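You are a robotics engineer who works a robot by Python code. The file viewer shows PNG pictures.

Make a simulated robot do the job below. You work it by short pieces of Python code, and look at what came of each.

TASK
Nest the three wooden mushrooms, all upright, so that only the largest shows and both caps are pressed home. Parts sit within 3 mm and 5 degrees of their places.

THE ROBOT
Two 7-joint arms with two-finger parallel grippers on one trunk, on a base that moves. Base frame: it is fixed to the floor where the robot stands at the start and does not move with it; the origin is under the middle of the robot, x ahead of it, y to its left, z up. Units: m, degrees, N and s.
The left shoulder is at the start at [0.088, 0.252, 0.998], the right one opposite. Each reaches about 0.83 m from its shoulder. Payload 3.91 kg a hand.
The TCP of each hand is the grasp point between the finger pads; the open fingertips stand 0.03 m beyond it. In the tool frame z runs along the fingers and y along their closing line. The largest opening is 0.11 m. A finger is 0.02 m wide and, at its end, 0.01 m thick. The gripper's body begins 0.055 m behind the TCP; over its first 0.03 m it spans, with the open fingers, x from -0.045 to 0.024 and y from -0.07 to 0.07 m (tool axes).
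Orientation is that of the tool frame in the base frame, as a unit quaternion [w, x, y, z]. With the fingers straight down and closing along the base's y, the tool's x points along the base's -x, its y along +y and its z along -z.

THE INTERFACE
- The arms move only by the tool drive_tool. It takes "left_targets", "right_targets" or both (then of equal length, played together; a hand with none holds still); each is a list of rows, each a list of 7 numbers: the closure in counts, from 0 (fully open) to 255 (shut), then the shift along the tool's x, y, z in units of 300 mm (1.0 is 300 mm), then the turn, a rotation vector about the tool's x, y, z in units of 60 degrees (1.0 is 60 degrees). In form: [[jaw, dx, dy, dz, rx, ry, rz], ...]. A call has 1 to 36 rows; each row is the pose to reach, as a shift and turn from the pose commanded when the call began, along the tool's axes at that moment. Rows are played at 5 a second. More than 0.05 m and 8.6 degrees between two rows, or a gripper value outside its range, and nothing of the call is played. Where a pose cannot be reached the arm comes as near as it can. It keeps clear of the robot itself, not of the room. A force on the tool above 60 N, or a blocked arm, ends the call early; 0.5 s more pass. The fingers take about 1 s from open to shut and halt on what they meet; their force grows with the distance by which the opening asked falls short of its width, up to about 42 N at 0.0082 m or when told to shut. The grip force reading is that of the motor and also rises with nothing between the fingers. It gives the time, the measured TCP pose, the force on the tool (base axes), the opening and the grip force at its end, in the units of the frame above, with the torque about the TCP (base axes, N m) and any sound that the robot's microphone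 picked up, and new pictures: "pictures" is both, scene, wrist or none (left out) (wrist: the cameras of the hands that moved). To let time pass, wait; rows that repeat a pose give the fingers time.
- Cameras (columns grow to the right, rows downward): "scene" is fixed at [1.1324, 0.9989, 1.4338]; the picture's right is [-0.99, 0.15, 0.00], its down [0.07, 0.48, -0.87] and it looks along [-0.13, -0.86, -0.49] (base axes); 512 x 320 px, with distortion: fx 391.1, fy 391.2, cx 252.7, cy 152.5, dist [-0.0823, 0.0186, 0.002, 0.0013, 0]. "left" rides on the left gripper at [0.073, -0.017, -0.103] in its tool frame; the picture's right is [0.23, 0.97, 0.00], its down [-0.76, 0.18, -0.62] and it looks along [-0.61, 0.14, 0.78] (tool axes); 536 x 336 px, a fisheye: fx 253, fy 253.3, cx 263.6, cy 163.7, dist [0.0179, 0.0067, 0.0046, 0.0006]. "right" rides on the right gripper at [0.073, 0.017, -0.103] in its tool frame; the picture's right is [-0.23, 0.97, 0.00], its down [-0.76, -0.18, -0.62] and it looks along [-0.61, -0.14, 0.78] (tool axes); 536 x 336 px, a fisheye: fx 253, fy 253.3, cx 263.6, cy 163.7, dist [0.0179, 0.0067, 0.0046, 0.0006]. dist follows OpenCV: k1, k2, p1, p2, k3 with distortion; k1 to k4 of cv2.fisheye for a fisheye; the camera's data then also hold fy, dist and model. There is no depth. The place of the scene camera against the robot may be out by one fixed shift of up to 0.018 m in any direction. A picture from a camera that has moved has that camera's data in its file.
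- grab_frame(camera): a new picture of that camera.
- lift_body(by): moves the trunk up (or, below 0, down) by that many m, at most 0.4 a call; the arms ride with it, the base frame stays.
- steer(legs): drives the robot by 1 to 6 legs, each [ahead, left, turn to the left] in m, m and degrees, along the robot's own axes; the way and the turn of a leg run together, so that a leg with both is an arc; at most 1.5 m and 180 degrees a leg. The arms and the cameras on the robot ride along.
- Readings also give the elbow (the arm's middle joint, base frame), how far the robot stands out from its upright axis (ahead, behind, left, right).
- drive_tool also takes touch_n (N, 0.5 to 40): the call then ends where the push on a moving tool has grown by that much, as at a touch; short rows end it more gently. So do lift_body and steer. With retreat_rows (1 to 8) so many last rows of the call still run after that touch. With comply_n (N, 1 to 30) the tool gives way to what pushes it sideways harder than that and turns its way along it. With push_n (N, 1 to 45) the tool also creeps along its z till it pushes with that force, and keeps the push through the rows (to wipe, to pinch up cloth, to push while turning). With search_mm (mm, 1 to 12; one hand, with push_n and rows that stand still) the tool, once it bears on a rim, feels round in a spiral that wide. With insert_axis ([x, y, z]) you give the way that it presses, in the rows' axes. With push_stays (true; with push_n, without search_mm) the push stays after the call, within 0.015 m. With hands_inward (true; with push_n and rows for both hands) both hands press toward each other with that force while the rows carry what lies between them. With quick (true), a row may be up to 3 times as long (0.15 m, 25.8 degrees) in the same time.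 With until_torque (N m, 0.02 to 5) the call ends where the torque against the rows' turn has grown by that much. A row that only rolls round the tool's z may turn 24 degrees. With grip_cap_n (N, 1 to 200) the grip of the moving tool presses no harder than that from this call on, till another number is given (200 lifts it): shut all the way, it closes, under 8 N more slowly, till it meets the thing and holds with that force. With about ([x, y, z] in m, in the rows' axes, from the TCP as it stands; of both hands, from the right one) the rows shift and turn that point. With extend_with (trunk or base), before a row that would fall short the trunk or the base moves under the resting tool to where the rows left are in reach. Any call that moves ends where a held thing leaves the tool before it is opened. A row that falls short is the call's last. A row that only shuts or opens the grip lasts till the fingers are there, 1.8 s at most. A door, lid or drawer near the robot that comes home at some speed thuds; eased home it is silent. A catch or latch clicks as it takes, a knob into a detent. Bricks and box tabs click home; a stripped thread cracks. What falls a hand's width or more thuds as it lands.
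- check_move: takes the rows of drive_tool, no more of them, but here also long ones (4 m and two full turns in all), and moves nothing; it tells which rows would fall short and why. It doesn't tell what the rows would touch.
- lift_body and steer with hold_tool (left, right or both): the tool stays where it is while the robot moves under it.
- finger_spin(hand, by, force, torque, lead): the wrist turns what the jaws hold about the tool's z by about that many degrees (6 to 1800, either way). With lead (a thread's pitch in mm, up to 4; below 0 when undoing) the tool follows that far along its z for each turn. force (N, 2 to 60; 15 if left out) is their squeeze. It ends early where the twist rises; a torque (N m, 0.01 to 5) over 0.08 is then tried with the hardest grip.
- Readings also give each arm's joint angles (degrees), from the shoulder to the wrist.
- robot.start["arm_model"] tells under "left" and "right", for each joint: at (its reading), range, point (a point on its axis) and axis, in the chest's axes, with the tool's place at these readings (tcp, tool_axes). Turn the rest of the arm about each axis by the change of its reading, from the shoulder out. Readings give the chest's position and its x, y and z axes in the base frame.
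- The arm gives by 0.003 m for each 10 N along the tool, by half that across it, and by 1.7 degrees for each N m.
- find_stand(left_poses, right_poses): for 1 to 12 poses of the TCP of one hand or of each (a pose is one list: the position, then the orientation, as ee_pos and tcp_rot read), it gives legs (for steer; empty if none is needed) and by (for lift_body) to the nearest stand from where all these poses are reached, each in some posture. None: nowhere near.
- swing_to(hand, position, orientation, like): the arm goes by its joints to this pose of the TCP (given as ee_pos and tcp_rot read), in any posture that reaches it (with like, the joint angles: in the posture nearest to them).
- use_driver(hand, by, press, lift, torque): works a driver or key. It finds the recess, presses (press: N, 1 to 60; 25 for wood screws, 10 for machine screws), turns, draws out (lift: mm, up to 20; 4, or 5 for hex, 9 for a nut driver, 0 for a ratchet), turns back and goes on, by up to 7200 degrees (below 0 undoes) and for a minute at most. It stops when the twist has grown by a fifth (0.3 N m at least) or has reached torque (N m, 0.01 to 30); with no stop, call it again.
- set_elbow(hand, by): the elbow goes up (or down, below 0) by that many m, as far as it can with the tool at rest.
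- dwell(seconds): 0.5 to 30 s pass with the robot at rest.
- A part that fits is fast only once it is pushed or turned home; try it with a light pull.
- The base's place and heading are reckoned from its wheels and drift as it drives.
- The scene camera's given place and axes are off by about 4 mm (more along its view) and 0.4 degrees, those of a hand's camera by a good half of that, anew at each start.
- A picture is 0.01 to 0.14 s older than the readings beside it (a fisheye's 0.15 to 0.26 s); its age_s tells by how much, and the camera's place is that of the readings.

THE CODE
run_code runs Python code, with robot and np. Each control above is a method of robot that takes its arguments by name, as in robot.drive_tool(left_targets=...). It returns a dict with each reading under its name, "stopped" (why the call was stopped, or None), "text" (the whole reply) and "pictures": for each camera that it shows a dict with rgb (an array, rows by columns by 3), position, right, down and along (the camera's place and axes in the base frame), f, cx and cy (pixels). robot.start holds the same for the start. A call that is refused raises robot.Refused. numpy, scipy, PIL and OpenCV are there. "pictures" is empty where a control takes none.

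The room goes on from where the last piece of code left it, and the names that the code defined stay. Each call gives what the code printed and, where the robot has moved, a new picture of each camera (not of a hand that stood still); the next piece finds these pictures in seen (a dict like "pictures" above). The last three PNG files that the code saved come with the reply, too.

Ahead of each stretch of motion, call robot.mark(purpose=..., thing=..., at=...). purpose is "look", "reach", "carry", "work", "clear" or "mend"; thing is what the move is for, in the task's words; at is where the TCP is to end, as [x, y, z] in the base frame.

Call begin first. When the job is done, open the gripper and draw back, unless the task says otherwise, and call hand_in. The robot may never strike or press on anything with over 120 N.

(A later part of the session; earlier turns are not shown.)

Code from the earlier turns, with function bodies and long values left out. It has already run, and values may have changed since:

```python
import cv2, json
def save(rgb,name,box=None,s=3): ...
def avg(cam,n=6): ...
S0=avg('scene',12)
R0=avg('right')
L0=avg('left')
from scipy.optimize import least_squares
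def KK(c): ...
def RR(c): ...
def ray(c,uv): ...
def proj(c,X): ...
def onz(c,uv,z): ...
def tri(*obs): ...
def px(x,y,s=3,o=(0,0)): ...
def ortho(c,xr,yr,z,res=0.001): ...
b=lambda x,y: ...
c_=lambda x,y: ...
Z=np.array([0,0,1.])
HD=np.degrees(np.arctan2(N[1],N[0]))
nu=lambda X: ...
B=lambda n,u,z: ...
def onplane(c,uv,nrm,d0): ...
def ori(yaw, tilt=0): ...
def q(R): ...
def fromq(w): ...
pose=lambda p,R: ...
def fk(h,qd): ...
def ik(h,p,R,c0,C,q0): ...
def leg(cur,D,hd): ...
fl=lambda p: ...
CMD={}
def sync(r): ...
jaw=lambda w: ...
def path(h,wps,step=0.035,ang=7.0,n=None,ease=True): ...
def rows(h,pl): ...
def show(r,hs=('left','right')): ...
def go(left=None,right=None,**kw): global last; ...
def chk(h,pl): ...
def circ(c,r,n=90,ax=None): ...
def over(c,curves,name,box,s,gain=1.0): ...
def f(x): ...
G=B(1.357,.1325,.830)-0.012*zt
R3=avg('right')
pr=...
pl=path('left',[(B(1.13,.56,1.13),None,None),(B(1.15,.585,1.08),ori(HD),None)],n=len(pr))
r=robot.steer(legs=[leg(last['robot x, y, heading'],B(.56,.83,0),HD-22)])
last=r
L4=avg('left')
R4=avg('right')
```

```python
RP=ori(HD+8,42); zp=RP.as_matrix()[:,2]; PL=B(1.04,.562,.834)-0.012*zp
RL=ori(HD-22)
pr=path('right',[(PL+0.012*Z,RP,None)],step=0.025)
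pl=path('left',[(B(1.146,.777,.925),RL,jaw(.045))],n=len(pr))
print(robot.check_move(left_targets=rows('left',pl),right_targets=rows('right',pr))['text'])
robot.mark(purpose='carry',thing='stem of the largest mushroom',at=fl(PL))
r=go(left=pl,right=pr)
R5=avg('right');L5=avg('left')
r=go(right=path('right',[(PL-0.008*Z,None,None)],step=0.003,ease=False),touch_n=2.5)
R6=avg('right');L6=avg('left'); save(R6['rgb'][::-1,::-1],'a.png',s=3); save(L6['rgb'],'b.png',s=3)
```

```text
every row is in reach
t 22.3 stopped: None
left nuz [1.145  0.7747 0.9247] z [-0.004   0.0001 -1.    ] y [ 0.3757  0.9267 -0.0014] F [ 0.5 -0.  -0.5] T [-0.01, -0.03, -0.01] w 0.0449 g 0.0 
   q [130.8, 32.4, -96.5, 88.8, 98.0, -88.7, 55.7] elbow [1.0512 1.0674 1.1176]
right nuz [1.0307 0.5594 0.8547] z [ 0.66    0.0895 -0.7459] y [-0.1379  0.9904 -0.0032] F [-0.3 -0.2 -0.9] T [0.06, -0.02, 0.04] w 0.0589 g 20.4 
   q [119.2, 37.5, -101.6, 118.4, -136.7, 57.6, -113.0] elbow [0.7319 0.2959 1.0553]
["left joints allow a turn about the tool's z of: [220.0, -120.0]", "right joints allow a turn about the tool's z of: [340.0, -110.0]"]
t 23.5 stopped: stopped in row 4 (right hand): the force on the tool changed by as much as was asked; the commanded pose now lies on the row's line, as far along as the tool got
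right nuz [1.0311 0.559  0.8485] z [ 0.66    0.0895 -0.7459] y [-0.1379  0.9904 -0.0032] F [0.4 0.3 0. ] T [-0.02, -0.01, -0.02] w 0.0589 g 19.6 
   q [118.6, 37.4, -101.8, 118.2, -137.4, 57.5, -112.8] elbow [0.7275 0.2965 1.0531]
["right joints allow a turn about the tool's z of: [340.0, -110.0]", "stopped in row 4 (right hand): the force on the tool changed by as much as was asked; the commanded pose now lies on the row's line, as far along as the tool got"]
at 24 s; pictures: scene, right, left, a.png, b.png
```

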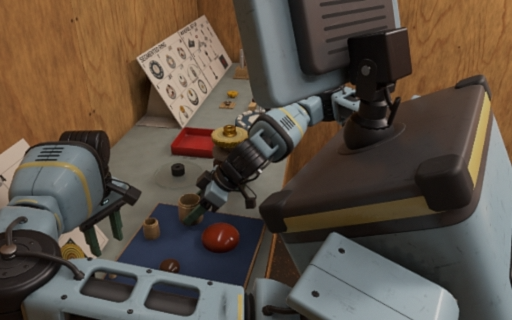

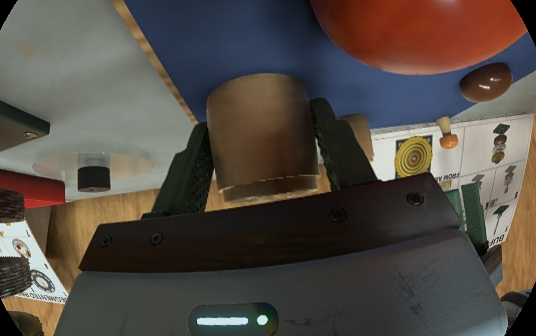

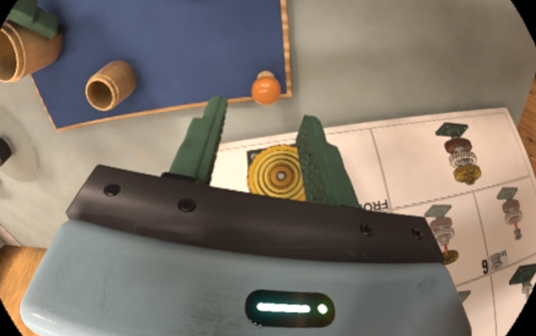

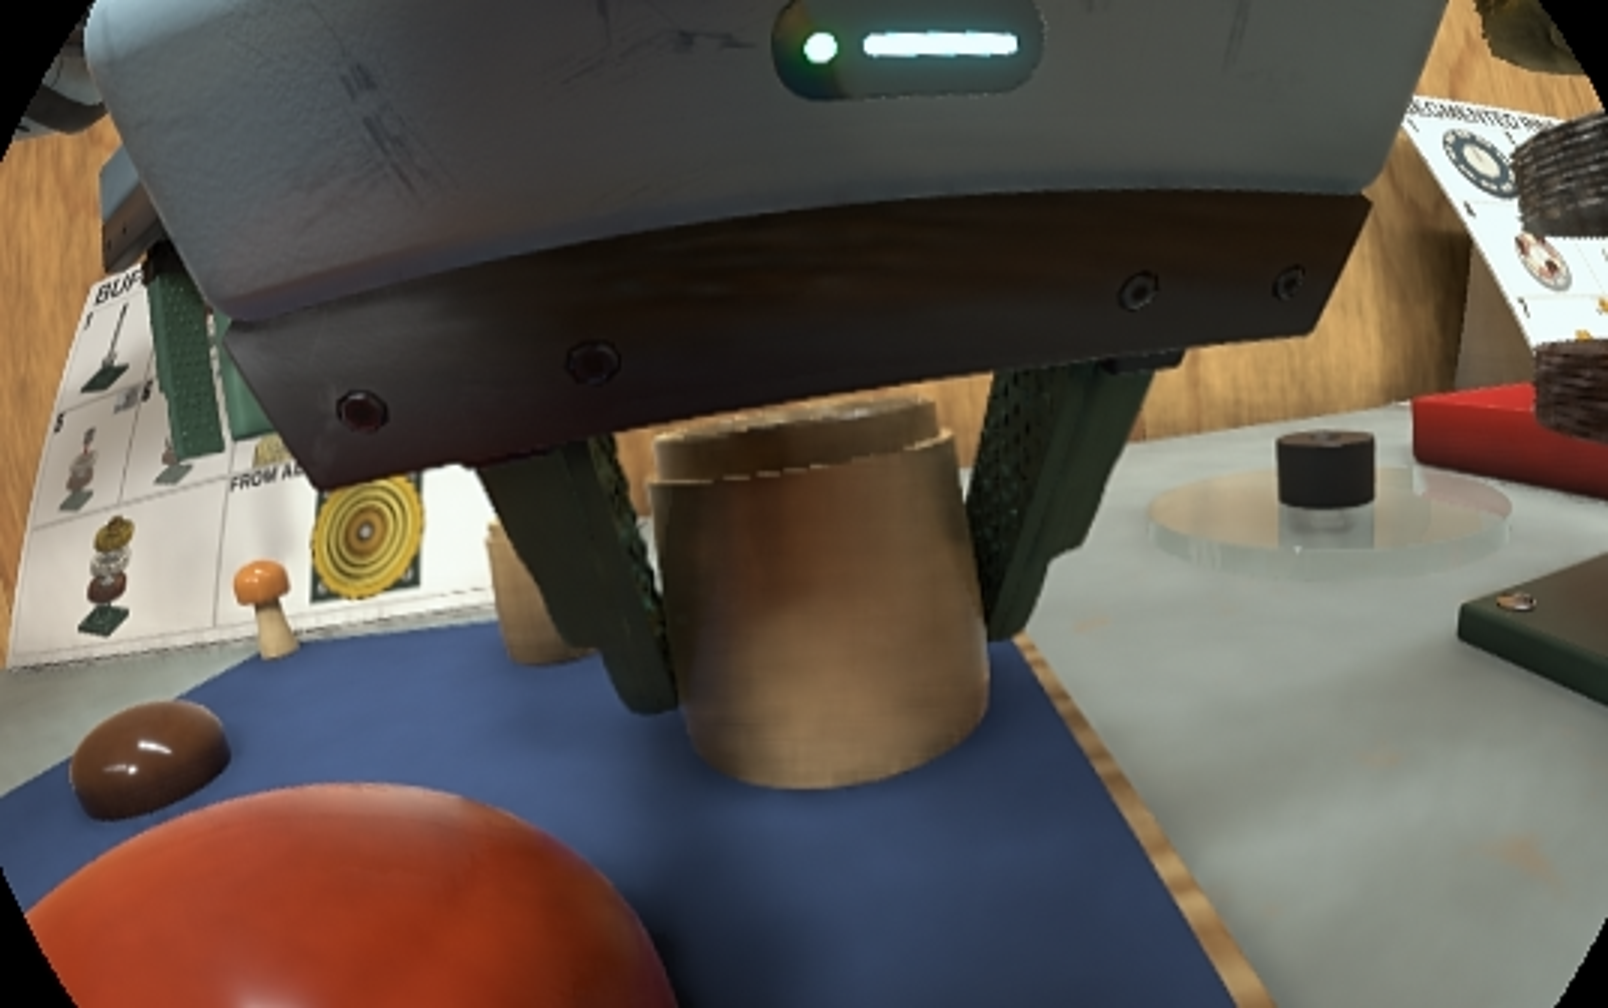

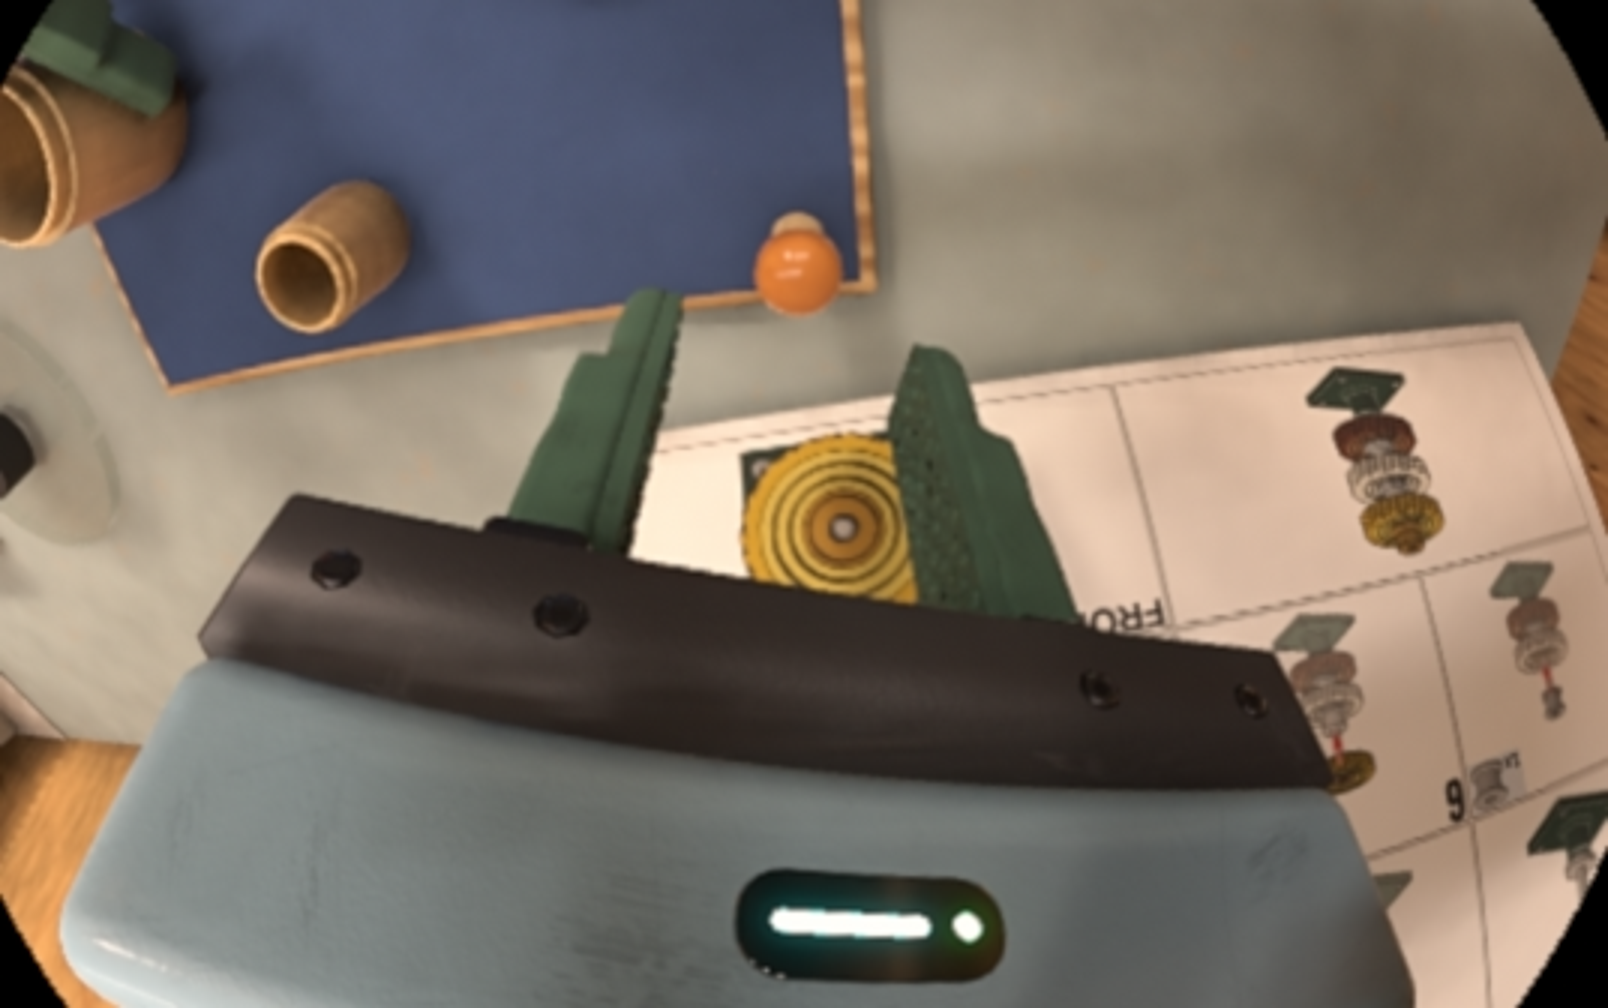

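```python
fp=lambda x,y,s=3:np.array([535,335])-px(x,y,s)   # from a flipped picture
for n,o in [('far-right',[(L4,px(324,269)),(L6,px(169,394))]),('far-left',[(L4,px(819,193)),(L6,px(877,292))]),('far-right R',[(R6,fp(1021,631)),(L6,px(169,394)),(L4,px(324,269))]),('small',[(L4,px(769,173)),(L6,px(799,271))]),('small R',[(L4,px(769,173)),(L6,px(799,271)),(R6,fp(262,585))]),('small base R',[(L6,px(797,236)),(R6,fp(280,652))]),('mid',[(L4,px(464,176)),(L6,px(300,283))]),('screw',[(L4,px(121,131)),(R6,fp(1517,601))])]:
    X,e=tri(*o); print(n,nu(X),e)
def rect(c,tgt,half,n=700,gain=1.0):
    """virtual upright pinhole view at tgt; half = half width in m at the target"""
    d=np.array(tgt)-c['position']; D=np.linalg.norm(d); d/=D; rt=np.cross(d,Z); rt/=np.linalg.norm(rt); dn=np.cross(d,rt)
    f=n/2/half*D; g=(np.arange(n)-(n-1)/2)/f; X,Y=np.meshgrid(g,g)
    uv=proj(c,c['position']+(d+X.reshape(-1,1)*rt+Y.reshape(-1,1)*dn)).reshape(n,n,2).astype(np.float32)
    im=np.clip(cv2.remap(c['rgb'].astype(np.float32),uv[...,0],uv[...,1],cv2.INTER_CUBIC)*gain,0,255)
    return dict(position=c['position'],right=rt,down=dn,along=d,f=f,fy=f,cx=(n-1)/2,cy=(n-1)/2,dist=np.zeros(5),model='radial',rgb=im)
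V1=rect(R6,B(1.147,.777,.828),.035);V2=rect(R6,B(1.034,.739,.82),.035)
save(np.hstack([V1['rgb'],V2['rgb']]),'a.png',s=1)
save(np.hstack([R3['rgb'][55:215,180:350],R5['rgb'][55:215,180:350],R6['rgb'][55:215,180:350]]),'b.png',s=3)
S6=avg('scene'); save(S6['rgb'],'c.png',(130,180,260,265),10)
```

```text
far-right [1.1496 0.5164 0.8127] [array([0.1, 0.1]), array([-0.1, -0.2])]
far-left [1.1686 0.7979 0.8073] [array([-0.1,  0.1]), array([ 0.2, -0.1])]
far-right R [1.1571 0.4906 0.7844] [array([-0.5,  3. ]), array([ 3.2, -3.2]), array([-1.4,  0.9])]
small [1.1481 0.7764 0.8327] [array([-0.3,  0.1]), array([ 0.5, -0.2])]
small R [1.147  0.7757 0.8401] [array([-1.1,  0.7]), array([-0.5,  2.1]), array([ 2.2, -1.4])]
small base R [1.1465 0.7744 0.8133] [array([-1.5,  2.1]), array([ 1.5, -1. ])]
mid [1.1151 0.6404 0.8509] [array([-0.1, -0.2]), array([0.3, 0.4])]
screw [1.0228 0.4048 0.8128] [array([-1., -0.]), array([ 2. , -1.8])]
at 24 s; pictures: a.png, b.png, c.png
```

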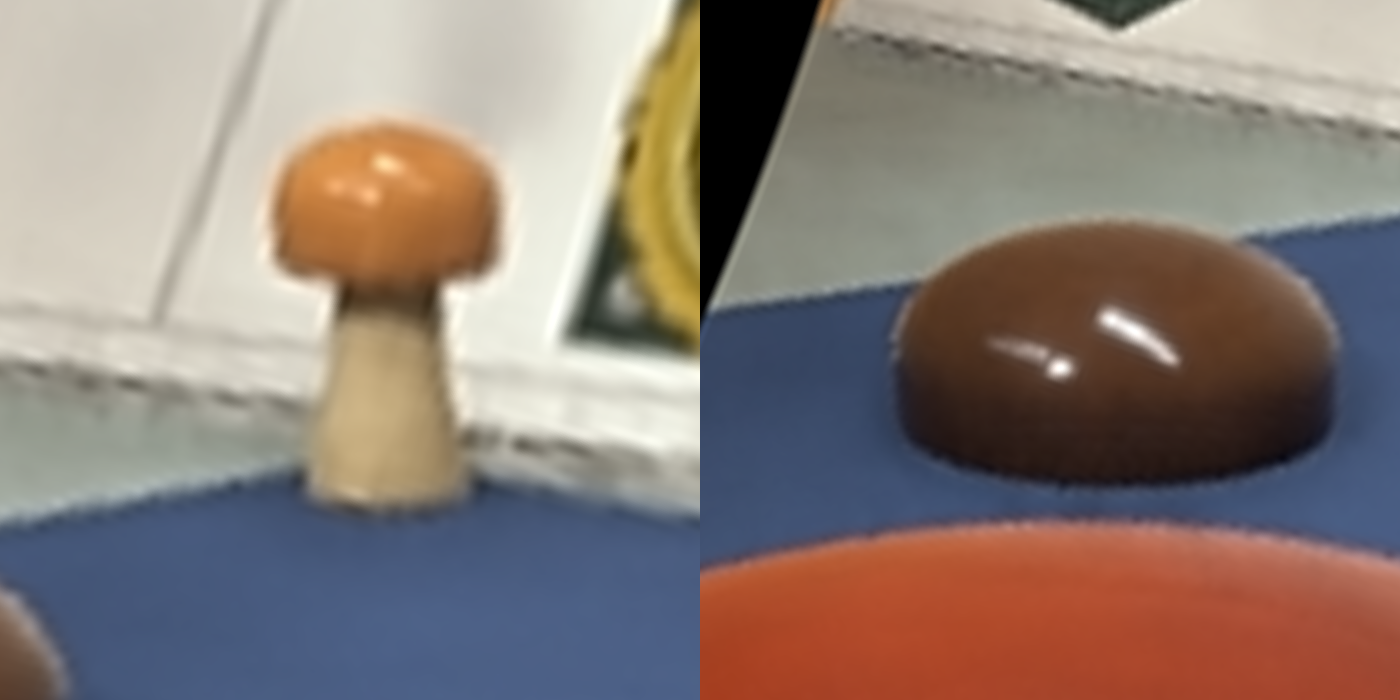

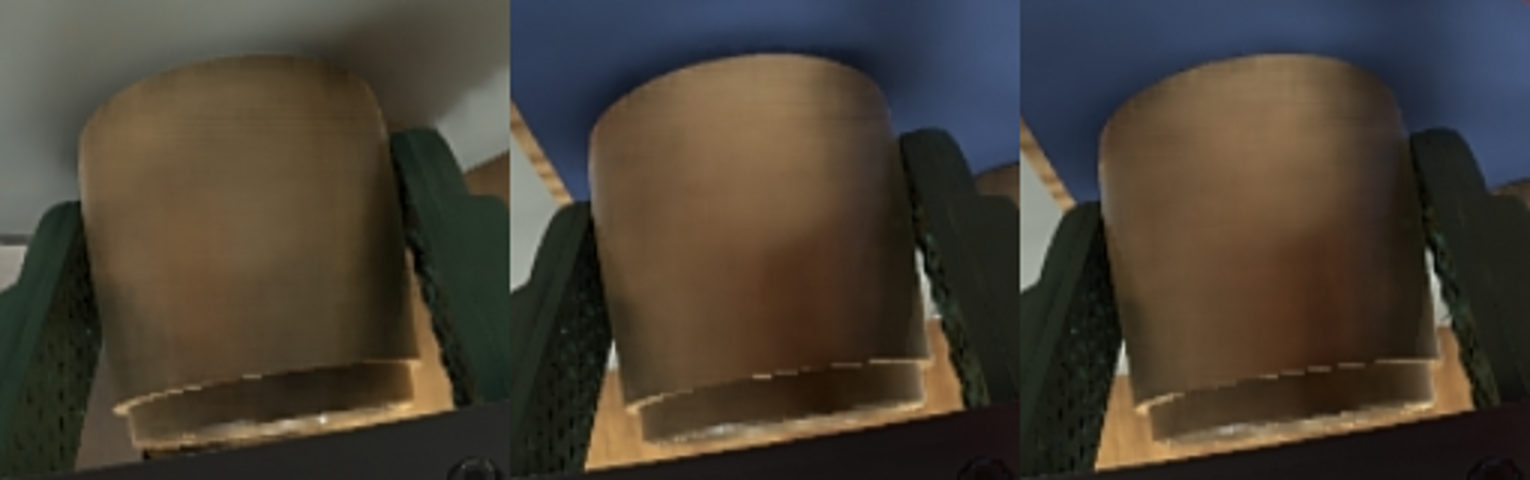

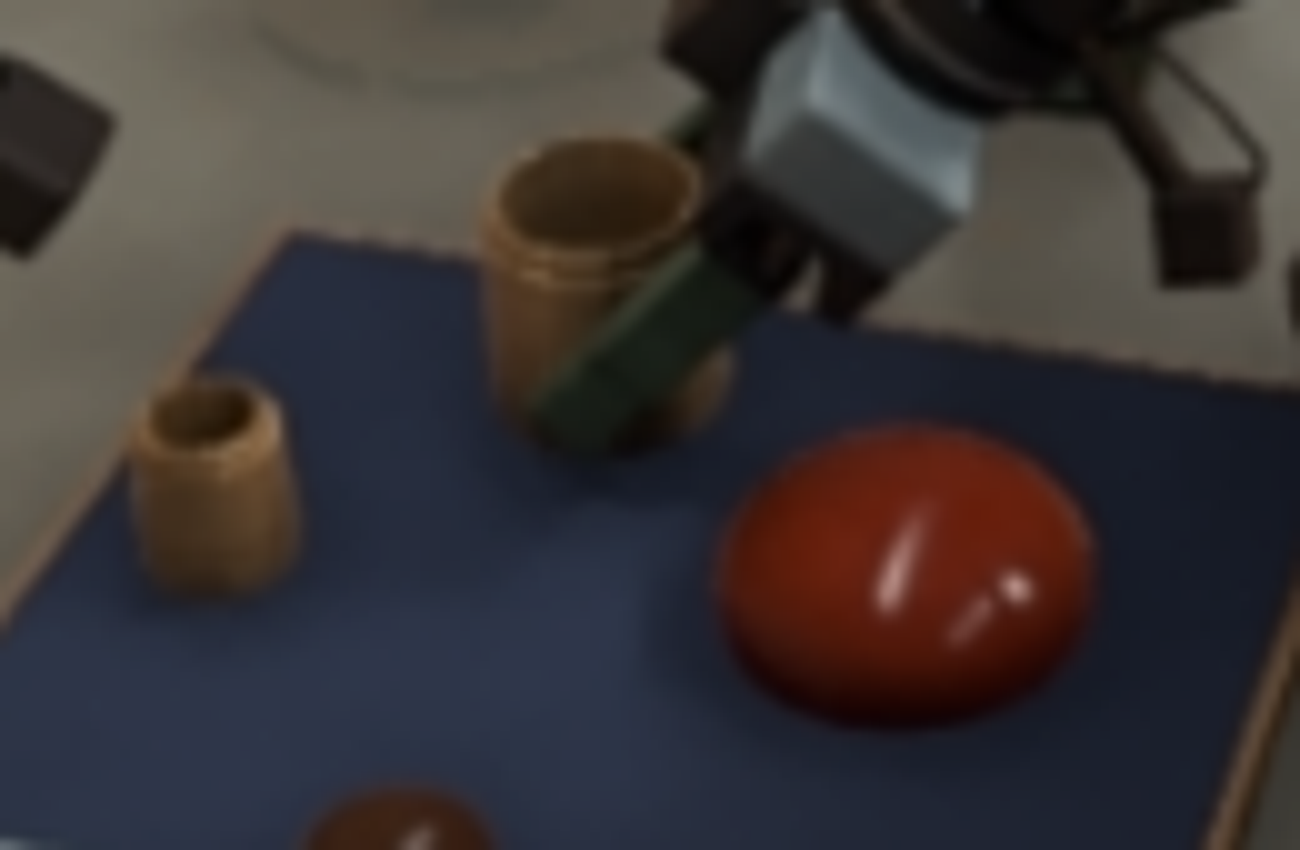

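```python
p0=CMD['right'][0]; OBS=B(.953,.553,.90)
robot.mark(purpose='clear',thing='stem of the largest mushroom',at=fl(OBS))
r=go(right=[(p0,CMD['right'][1],jaw(.08))])
r=go(right=path('right',[(p0-0.05*zp,None,jaw(.09)),(OBS,ori(HD+16,44),jaw(.10))],step=0.022))
R7=avg('right');L7=avg('left'); save(R7['rgb'][::-1,::-1],'a.png',s=3)
```

```text
t 24.1 stopped: None
right nuz [1.0311 0.5608 0.8501] z [ 0.66    0.0895 -0.7459] y [-0.1379  0.9904 -0.0032] F [-0.3 -0.2  0.1] T [0.04, -0.02, -0.02] w 0.0799 g 0.0 
   q [118.5, 37.2, -101.7, 118.2, -137.5, 57.6, -112.7] elbow [0.7291 0.2978 1.0534]
["right joints allow a turn about the tool's z of: [340.0, -110.0]"]
t 25.9 stopped: None
right nuz [0.9529 0.5537 0.9008] z [ 0.6685  0.191  -0.7187] y [-0.275   0.9615 -0.0002] F [-0.2 -0.2 -0.3] T [0.0, 0.06, 0.05] w 0.1004 g 0.1 
   q [123.3, 50.9, -99.7, 135.8, -133.0, 56.7, -118.9] elbow [0.6638 0.2611 1.075 ]
["right joints allow a turn about the tool's z of: [360.0, -100.0]"]
at 26 s; pictures: scene, right, a.png
```

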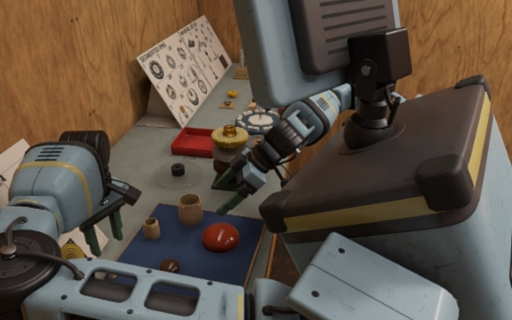

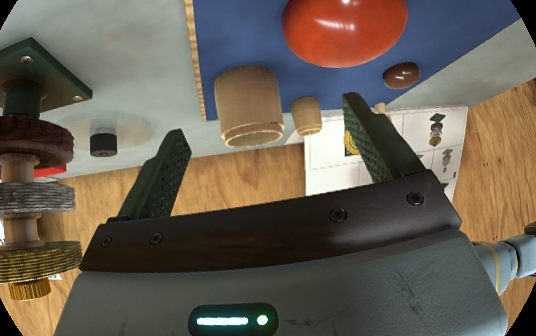

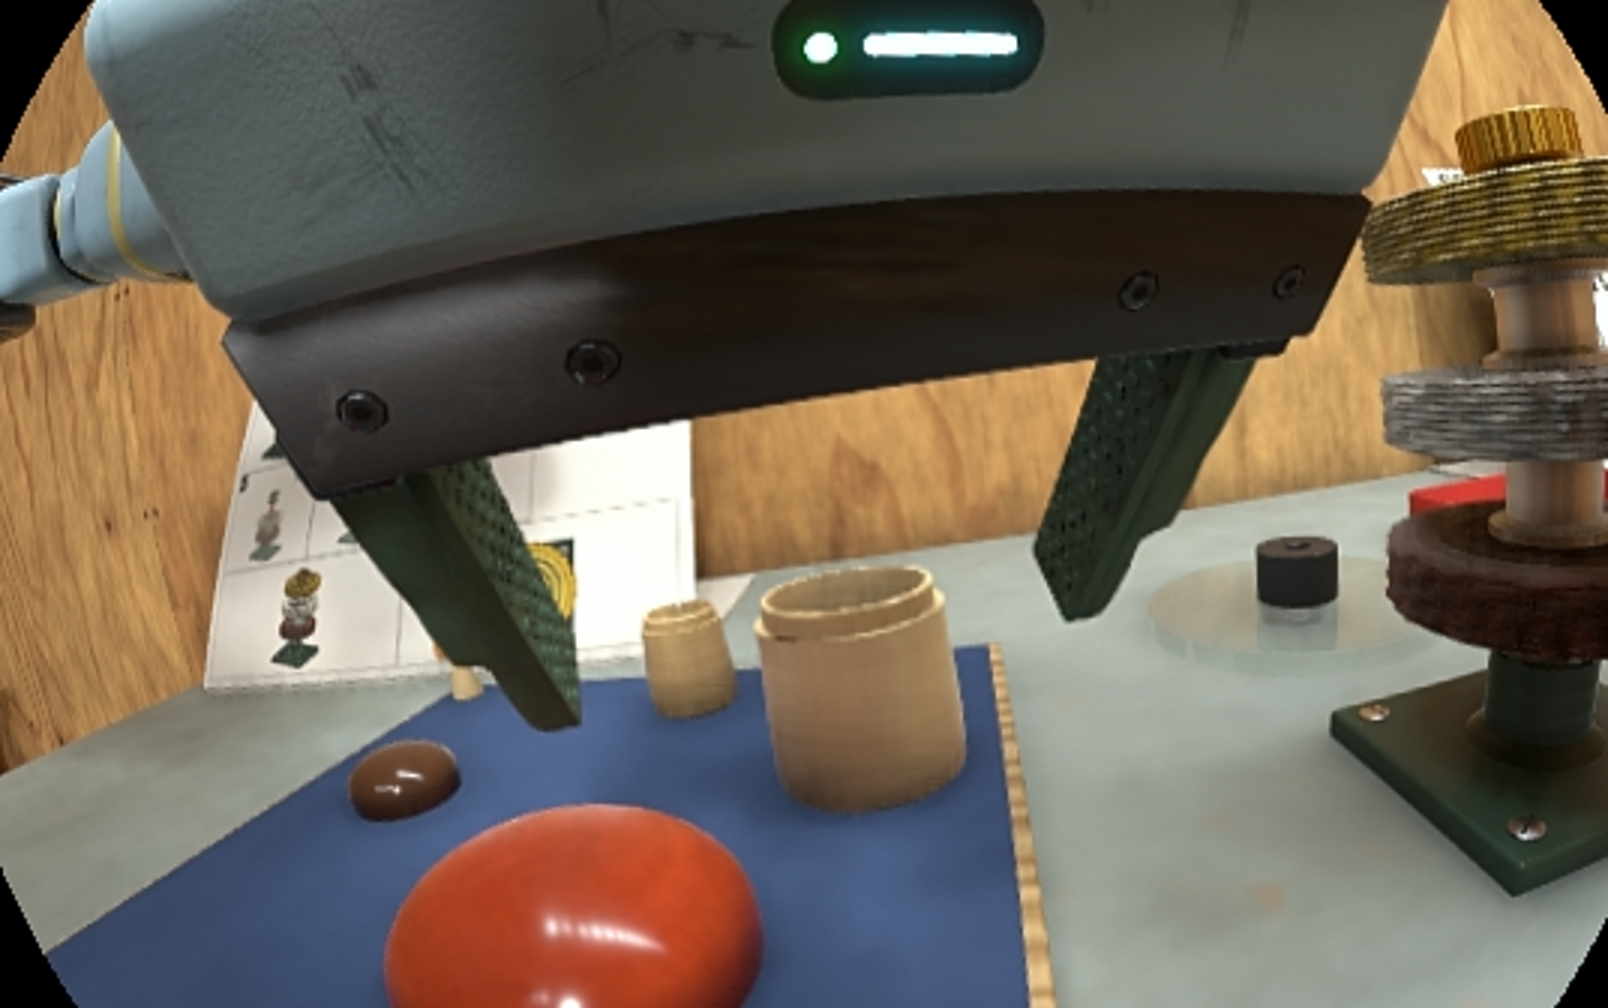

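```python
def toolpose(h,r=None):
    r=r or last; return np.array(r[h+'_ee_pos']),fromq(r[h+'_tcp_rot'])
p,R=toolpose('left'); print(R.inv().apply(L7['position']-p),R.inv().apply(RR(L7).T))
print(nu(L5['position']),nu(L6['position']),nu(L7['position']),nu(p))
def fingers(p,R,w,zt=0.03):
    out=[]
    for s in(-1,1):
        zz=np.linspace(-.03,zt,25)
        out.append(np.vstack([p+R.apply(np.c_[np.full(25,x),np.full(25,s*w/2),zz]) for x in(-.01,.01)]+[p+R.apply(np.c_[np.linspace(-.01,.01,11),np.full(11,s*w/2),np.full(11,zt)]),p+R.apply(np.c_[np.full(11,.01),s*(w/2+np.linspace(0,.01,11)),np.full(11,zt)])]))
    return out
over(L7,fingers(p,R,.0449),'a.png',(170,60,370,215),7,1.3)
V1=rect(R7,B(1.1155,.6405,.83),.035);V2=rect(R7,B(1.04,.561,.84),.045)
save(np.hstack([V1['rgb'],V2['rgb']]),'b.png',s=1)
V3=rect(L7,B(1.1155,.6405,.835),.035);V4=rect(L4,B(1.1155,.6405,.835),.035)
save(np.hstack([V3['rgb'],V4['rgb']]),'c.png',s=1)
```

```text
[ 0.073  -0.0174 -0.102 ] [[ 0.23    0.9731  0.0002]
 [-0.7605  0.1799 -0.6239]
 [-0.6073  0.1433  0.7815]]
[1.0713 0.786  1.027 ] [1.0715 0.7859 1.0267] [1.0717 0.786  1.0267] [1.1454 0.7747 0.9244]
at 26 s; pictures: a.png, b.png, c.png
```

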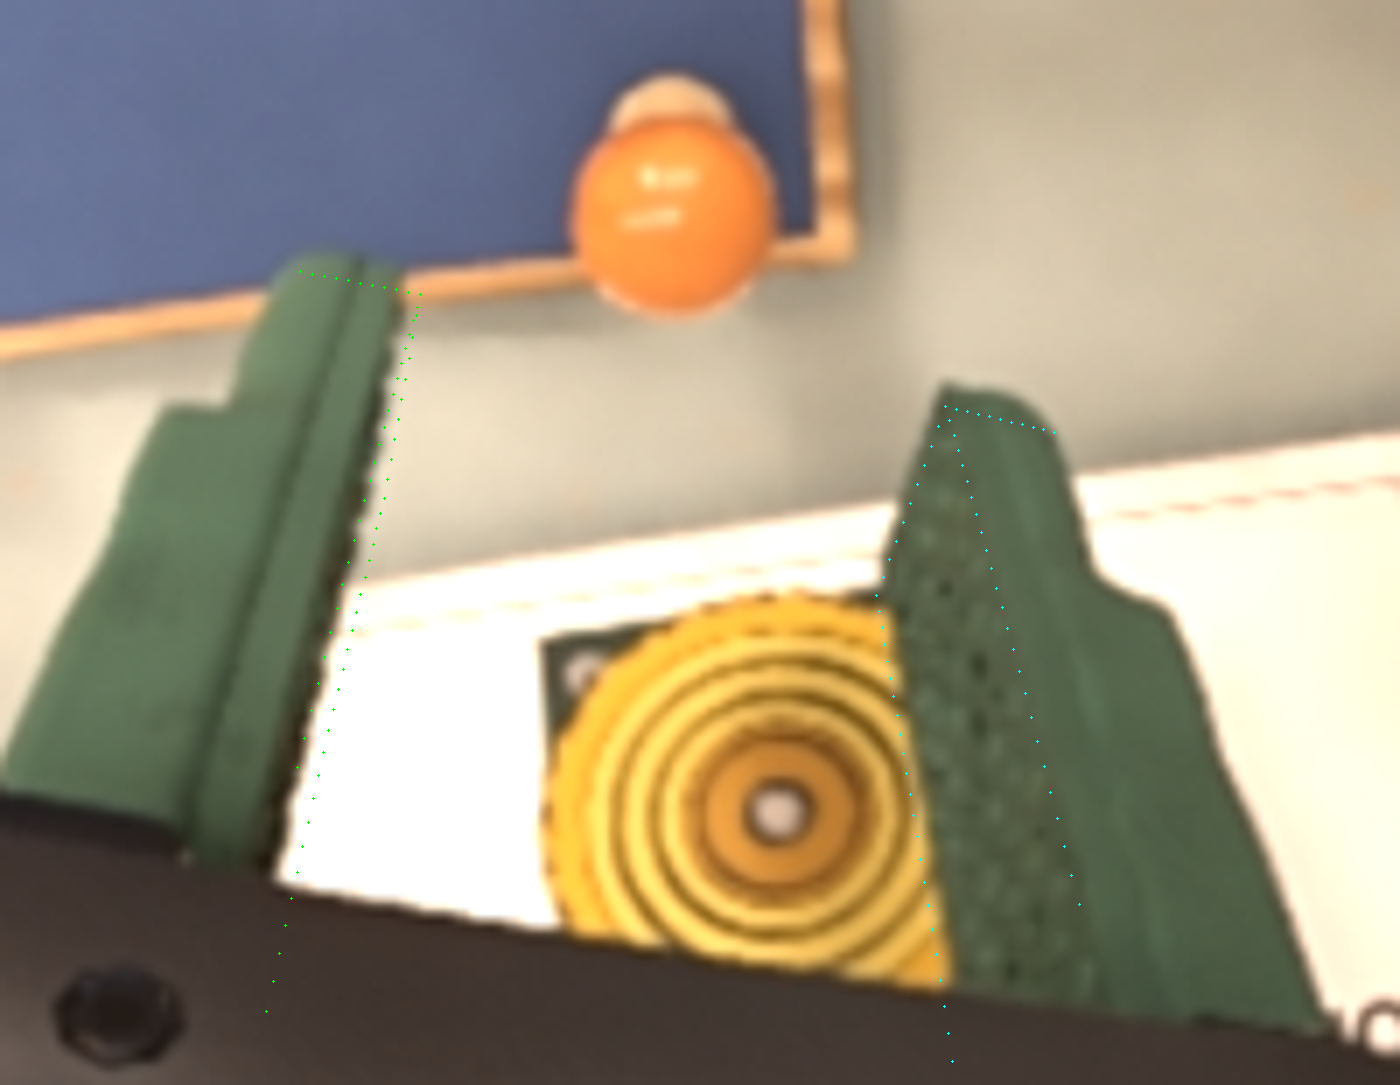

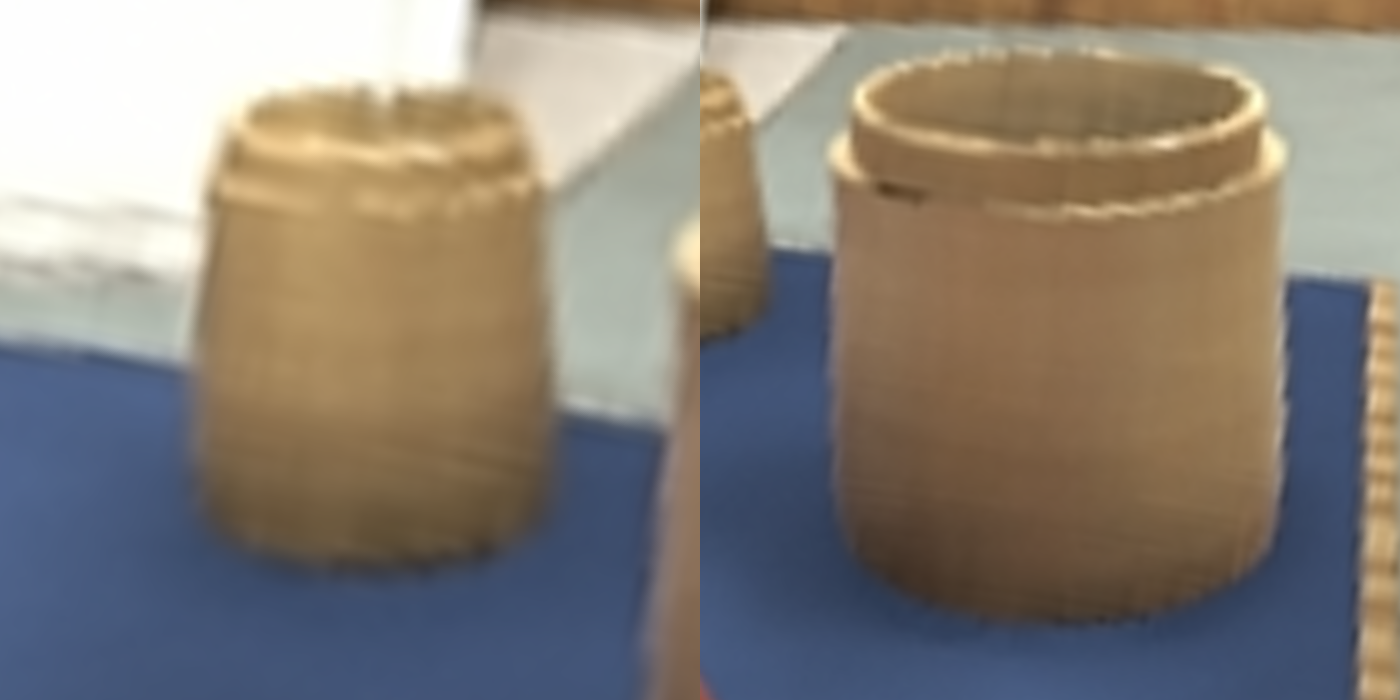

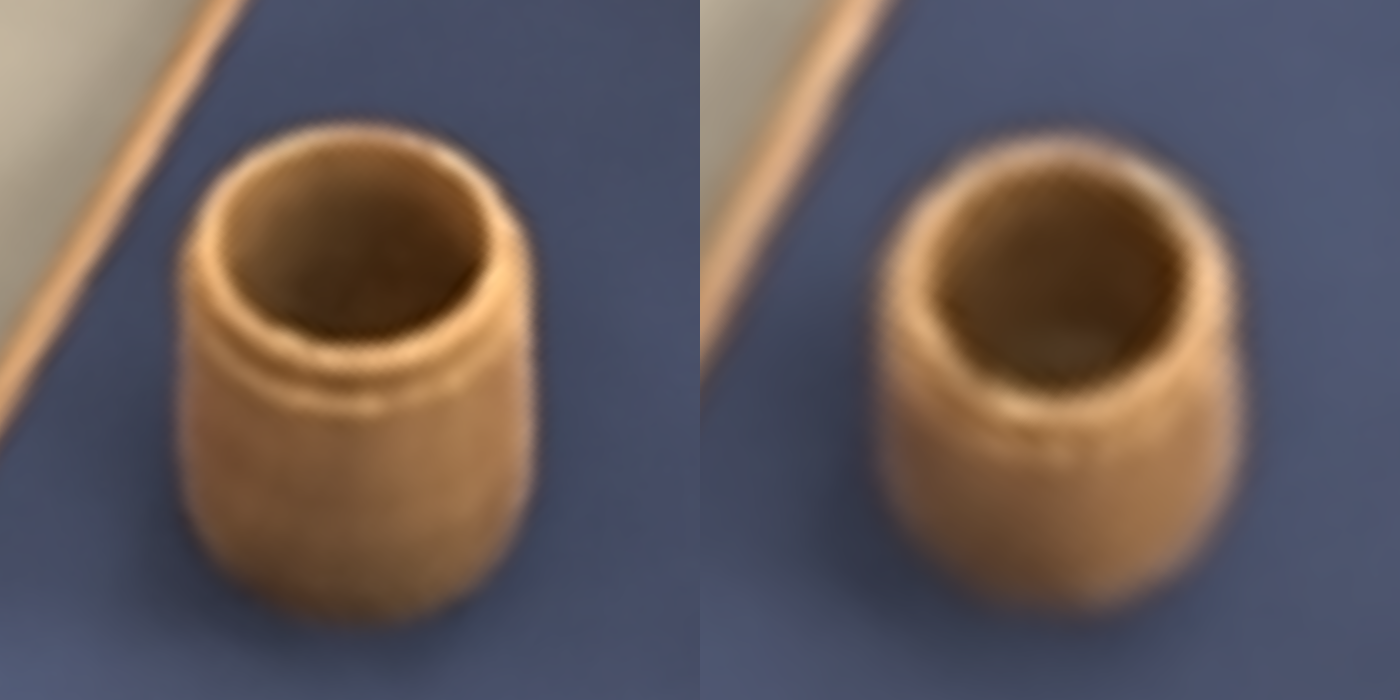

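```python
CT=dict(L7); CT['position']=R.inv().apply(L7['position']-p)
for k in('right','down','along'): CT[k]=R.inv().apply(L7[k])
q7=lambda x,y:px(x,y,7,(170,60))
obs=[((1,1),.1098,px(1058,379)),((-1,1),.1098,px(1023,451)),((1,-1),.1098,px(521,268)),((-1,-1),.1098,px(520,348)),((1,1),.0449,q7(943,382)),((-1,1),.0449,q7(881,560)),((1,-1),.0449,q7(407,270))]
def f(x): return np.concatenate([proj(CT,np.array([s[0]*x[4],s[1]*(w/2+x[3]),.03])+x[:3])-uv for s,w,uv in obs])
s=least_squares(f,[0,0,0,0,.01]); print(s.x*1000,s.fun.round(1))
for z in(.834,.838,.842): print(nu(onz(L7,q7(674,217),z)),nu(onz(L4,px(769,173),z)))
for z in(.848,.851,.854): print(nu(onz(V3,[355,241],z)),nu(onz(V4,[360,277],z)),nu(onz(V1,[380,120],z)))
def lathe(c,prof,n=48): return [circ(np.array(c)+z*Z,r,n) for r,z in prof]
cs=B(1.1462,.7768,.81)
over(L7,lathe(cs,[(.008,0),(.0112,.0235),(.0112,.030),(.0085,.035)]),'a.png',(240,60,295,115),14)
over(R6,lathe(cs,[(.008,0),(.0112,.0235),(.0112,.030),(.0085,.035)]),'b.png',(420,105,475,160),14)
```

```text
[ 1.6177 -0.7739  2.2971  0.6903  9.3056] [-0.3  0.4  0.2 -0.4  0.5 -0.5 -0.6  0.4  0.2  0.3 -0.1  0.   0.1 -0.1]
[1.1483 0.7759 0.834 ] [1.1478 0.7769 0.834 ]
[1.1468 0.7761 0.838 ] [1.1468 0.7772 0.838 ]
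[1.1452 0.7763 0.842 ] [1.1458 0.7775 0.842 ]
[1.1159 0.6374 0.848 ] [1.115  0.6387 0.848 ] [1.1385 0.6454 0.848 ]
[1.1151 0.6399 0.851 ] [1.1145 0.6402 0.851 ] [1.1266 0.6412 0.851 ]
[1.1144 0.6424 0.854 ] [1.114  0.6416 0.854 ] [1.1146 0.637  0.854 ]
at 26 s; pictures: a.png, b.png
```

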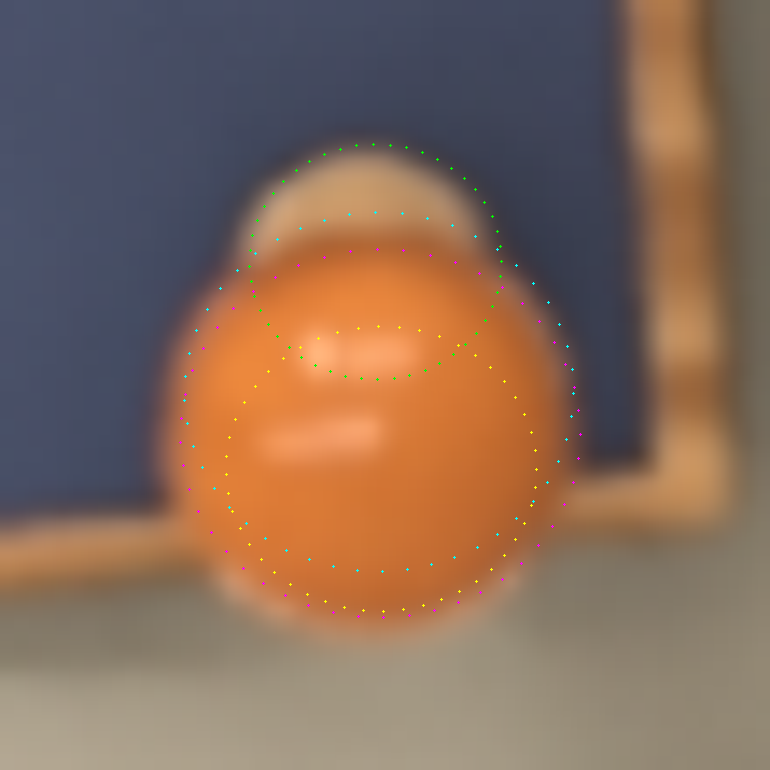

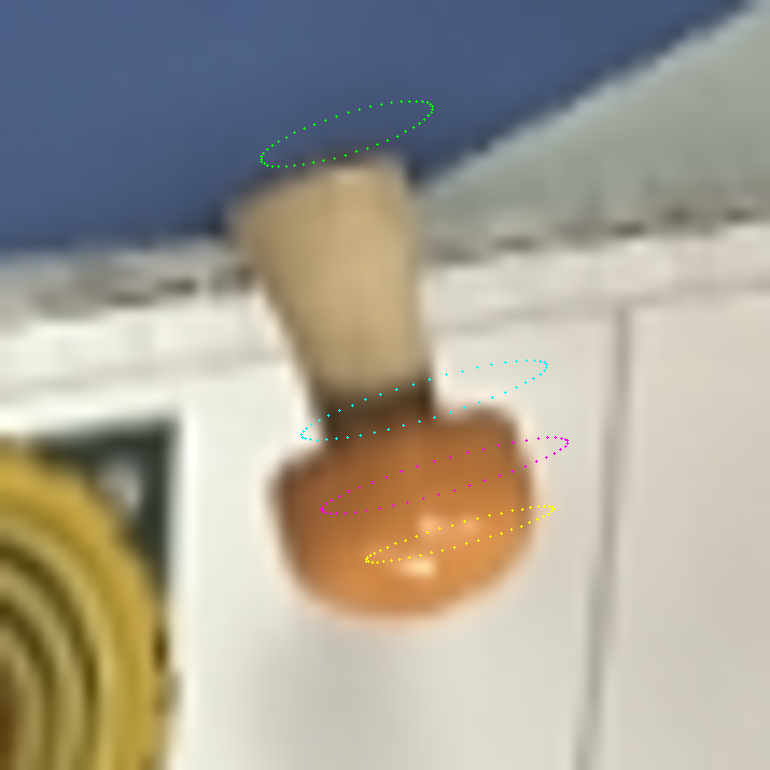

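```python
OFF={'left':s.x[:3].copy()}
pr_,Rr=toolpose('right'); CR=dict(R7); CR['position']=Rr.inv().apply(R7['position']-pr_)
for k in('right','down','along'): CR[k]=Rr.inv().apply(R7[k])
obsR=[((1,1),.1099,px(1058,277)),((-1,1),.1099,px(1060,362)),((1,-1),.1099,px(518,392)),((-1,-1),.1099,px(551,462)),((1,1),.0862,px(997,286)),((-1,1),.0862,px(1003,372)),((1,-1),.0862,px(568,379)),((-1,-1),.0862,px(600,451)),((1,1),.1004,fp(582,725)),((1,-1),.1004,fp(1068,622)),((-1,-1),.1004,fp(1034,550))]
def f(x): return np.concatenate([proj(CR,np.array([s[0]*x[4],s[1]*(w/2+x[3]),.03])+x[:3])-uv for s,w,uv in obsR]+[[(x[3]-.0005)*2000]])
s2=least_squares(f,[0,0,0,0,.01]); print(s2.x*1000,s2.fun.round(1)); OFF['right']=s2.x[:3].copy()
CAMT={'left':CT,'right':CR}
def cal(c,h):
    d=dict(c); Rt=RR(c)@RR(CAMT[h]).T; d['position']=c['position']-Rt@OFF[h]; return d
print(nu(tri((cal(L4,'left'),px(769,173)),(cal(L7,'left'),q7(674,217)),(cal(R6,'right'),fp(262,587)))[0]),tri((cal(L4,'left'),px(769,173)),(cal(L7,'left'),q7(674,217)),(cal(R6,'right'),fp(262,587)))[1])
GS=B(1.149,.7765,.868)
robot.mark(purpose='reach',thing='smallest mushroom',at=fl(GS))
r=go(left=path('left',[(GS,RL,jaw(.04))],step=0.015))
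L8=cal(avg('left'),'left'); p,R=toolpose('left')
SM=[(.008,0),(.0114,.0235),(.0114,.030),(.0085,.035)]
over(L8,lathe(B(1.149,.776,.812),SM)+fingers(p,R,last['left_gripper_width']),'a.png',(200,80,340,190),9,1.2)
```

```text
[-0.5371 -0.6746 -2.3696  0.4459  9.4954] [-1.2  0.4 -0.4  0.2  0.  -0.5  0.6 -0.3 -0.5  0.6  0.2  0.  -0.1 -0.4  0.2 -0.1  2.  -0.  -0.5  0.1 -0.5  0.  -0.1]
[1.1499 0.7761 0.8377] [array([-0.6,  0.6]), array([0.1, 0.4]), array([ 1. , -0.6])]
t 27.4 stopped: None
left nuz [1.1489 0.7751 0.867 ] z [-0.004   0.0001 -1.    ] y [ 0.3757  0.9267 -0.0014] F [0.9 0.4 0. ] T [0.01, -0.01, -0.01] w 0.039 g 0.1 
   q [125.0, 32.2, -98.0, 88.0, 93.4, -84.1, 55.2] elbow [1.0533 1.0668 1.086 ]
["left joints allow a turn about the tool's z of: [220.0, -120.0]"]
at 27 s; pictures: scene, left, a.png
```

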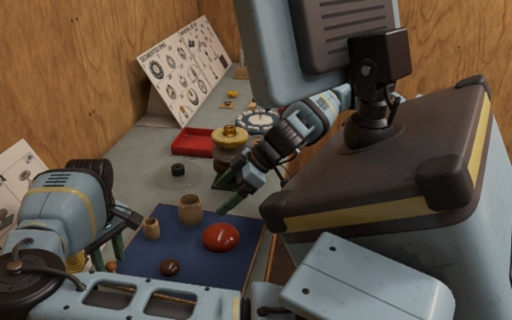

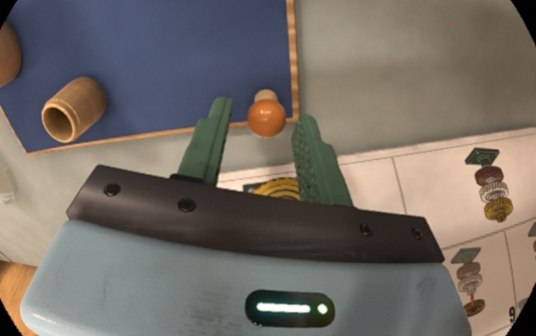

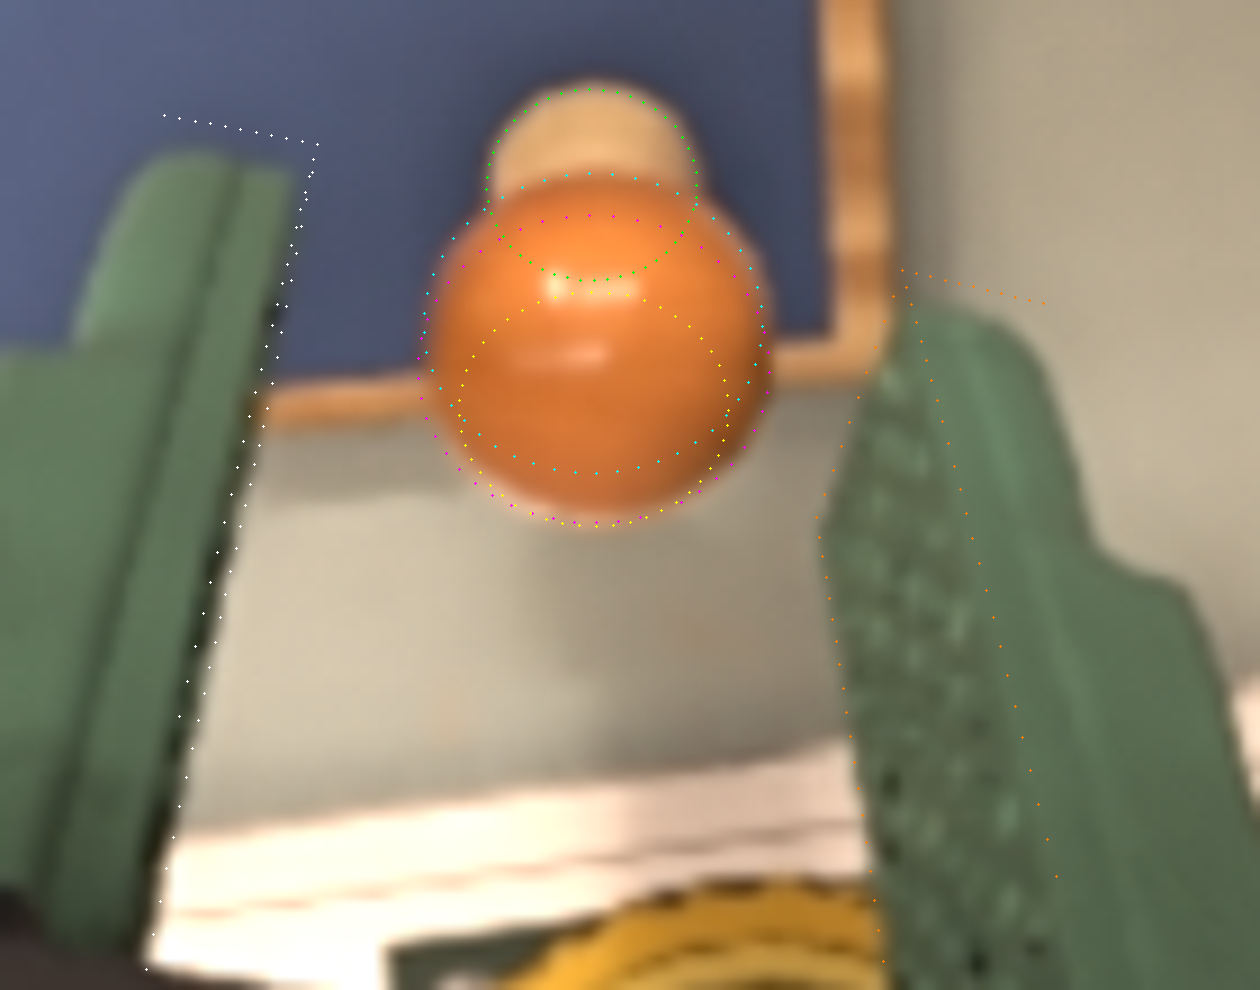

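```python
c=robot.grab_frame(camera='left'); print(c['text'],c['taken']); c=c['pictures']['left']
print(R.inv().apply(c['position']-p),R.inv().apply(seen['left']['position']-p),nu(c['position']),nu(seen['left']['position']))
print(CR['position'])
for h in('left','right'):
    p_,R_=toolpose(h,robot.start); print(h,R_.inv().apply(robot.start['pictures'][h]['position']-p_),R_.inv().apply({'left':L0,'right':R0}[h]['position']-p_))
```

```text
taken 
[ 0.0714 -0.0171 -0.1026] [ 0.0714 -0.0171 -0.1026] [1.0767 0.7861 0.9699] [1.0767 0.7861 0.9699]
[ 0.0718  0.0177 -0.1046]
left [ 0.0732 -0.0185 -0.102 ] [ 0.0732 -0.0185 -0.102 ]
right [ 0.0724  0.0174 -0.1045] [ 0.0724  0.0174 -0.1045]
at 27 s; pictures: none, as the robot has not moved
```

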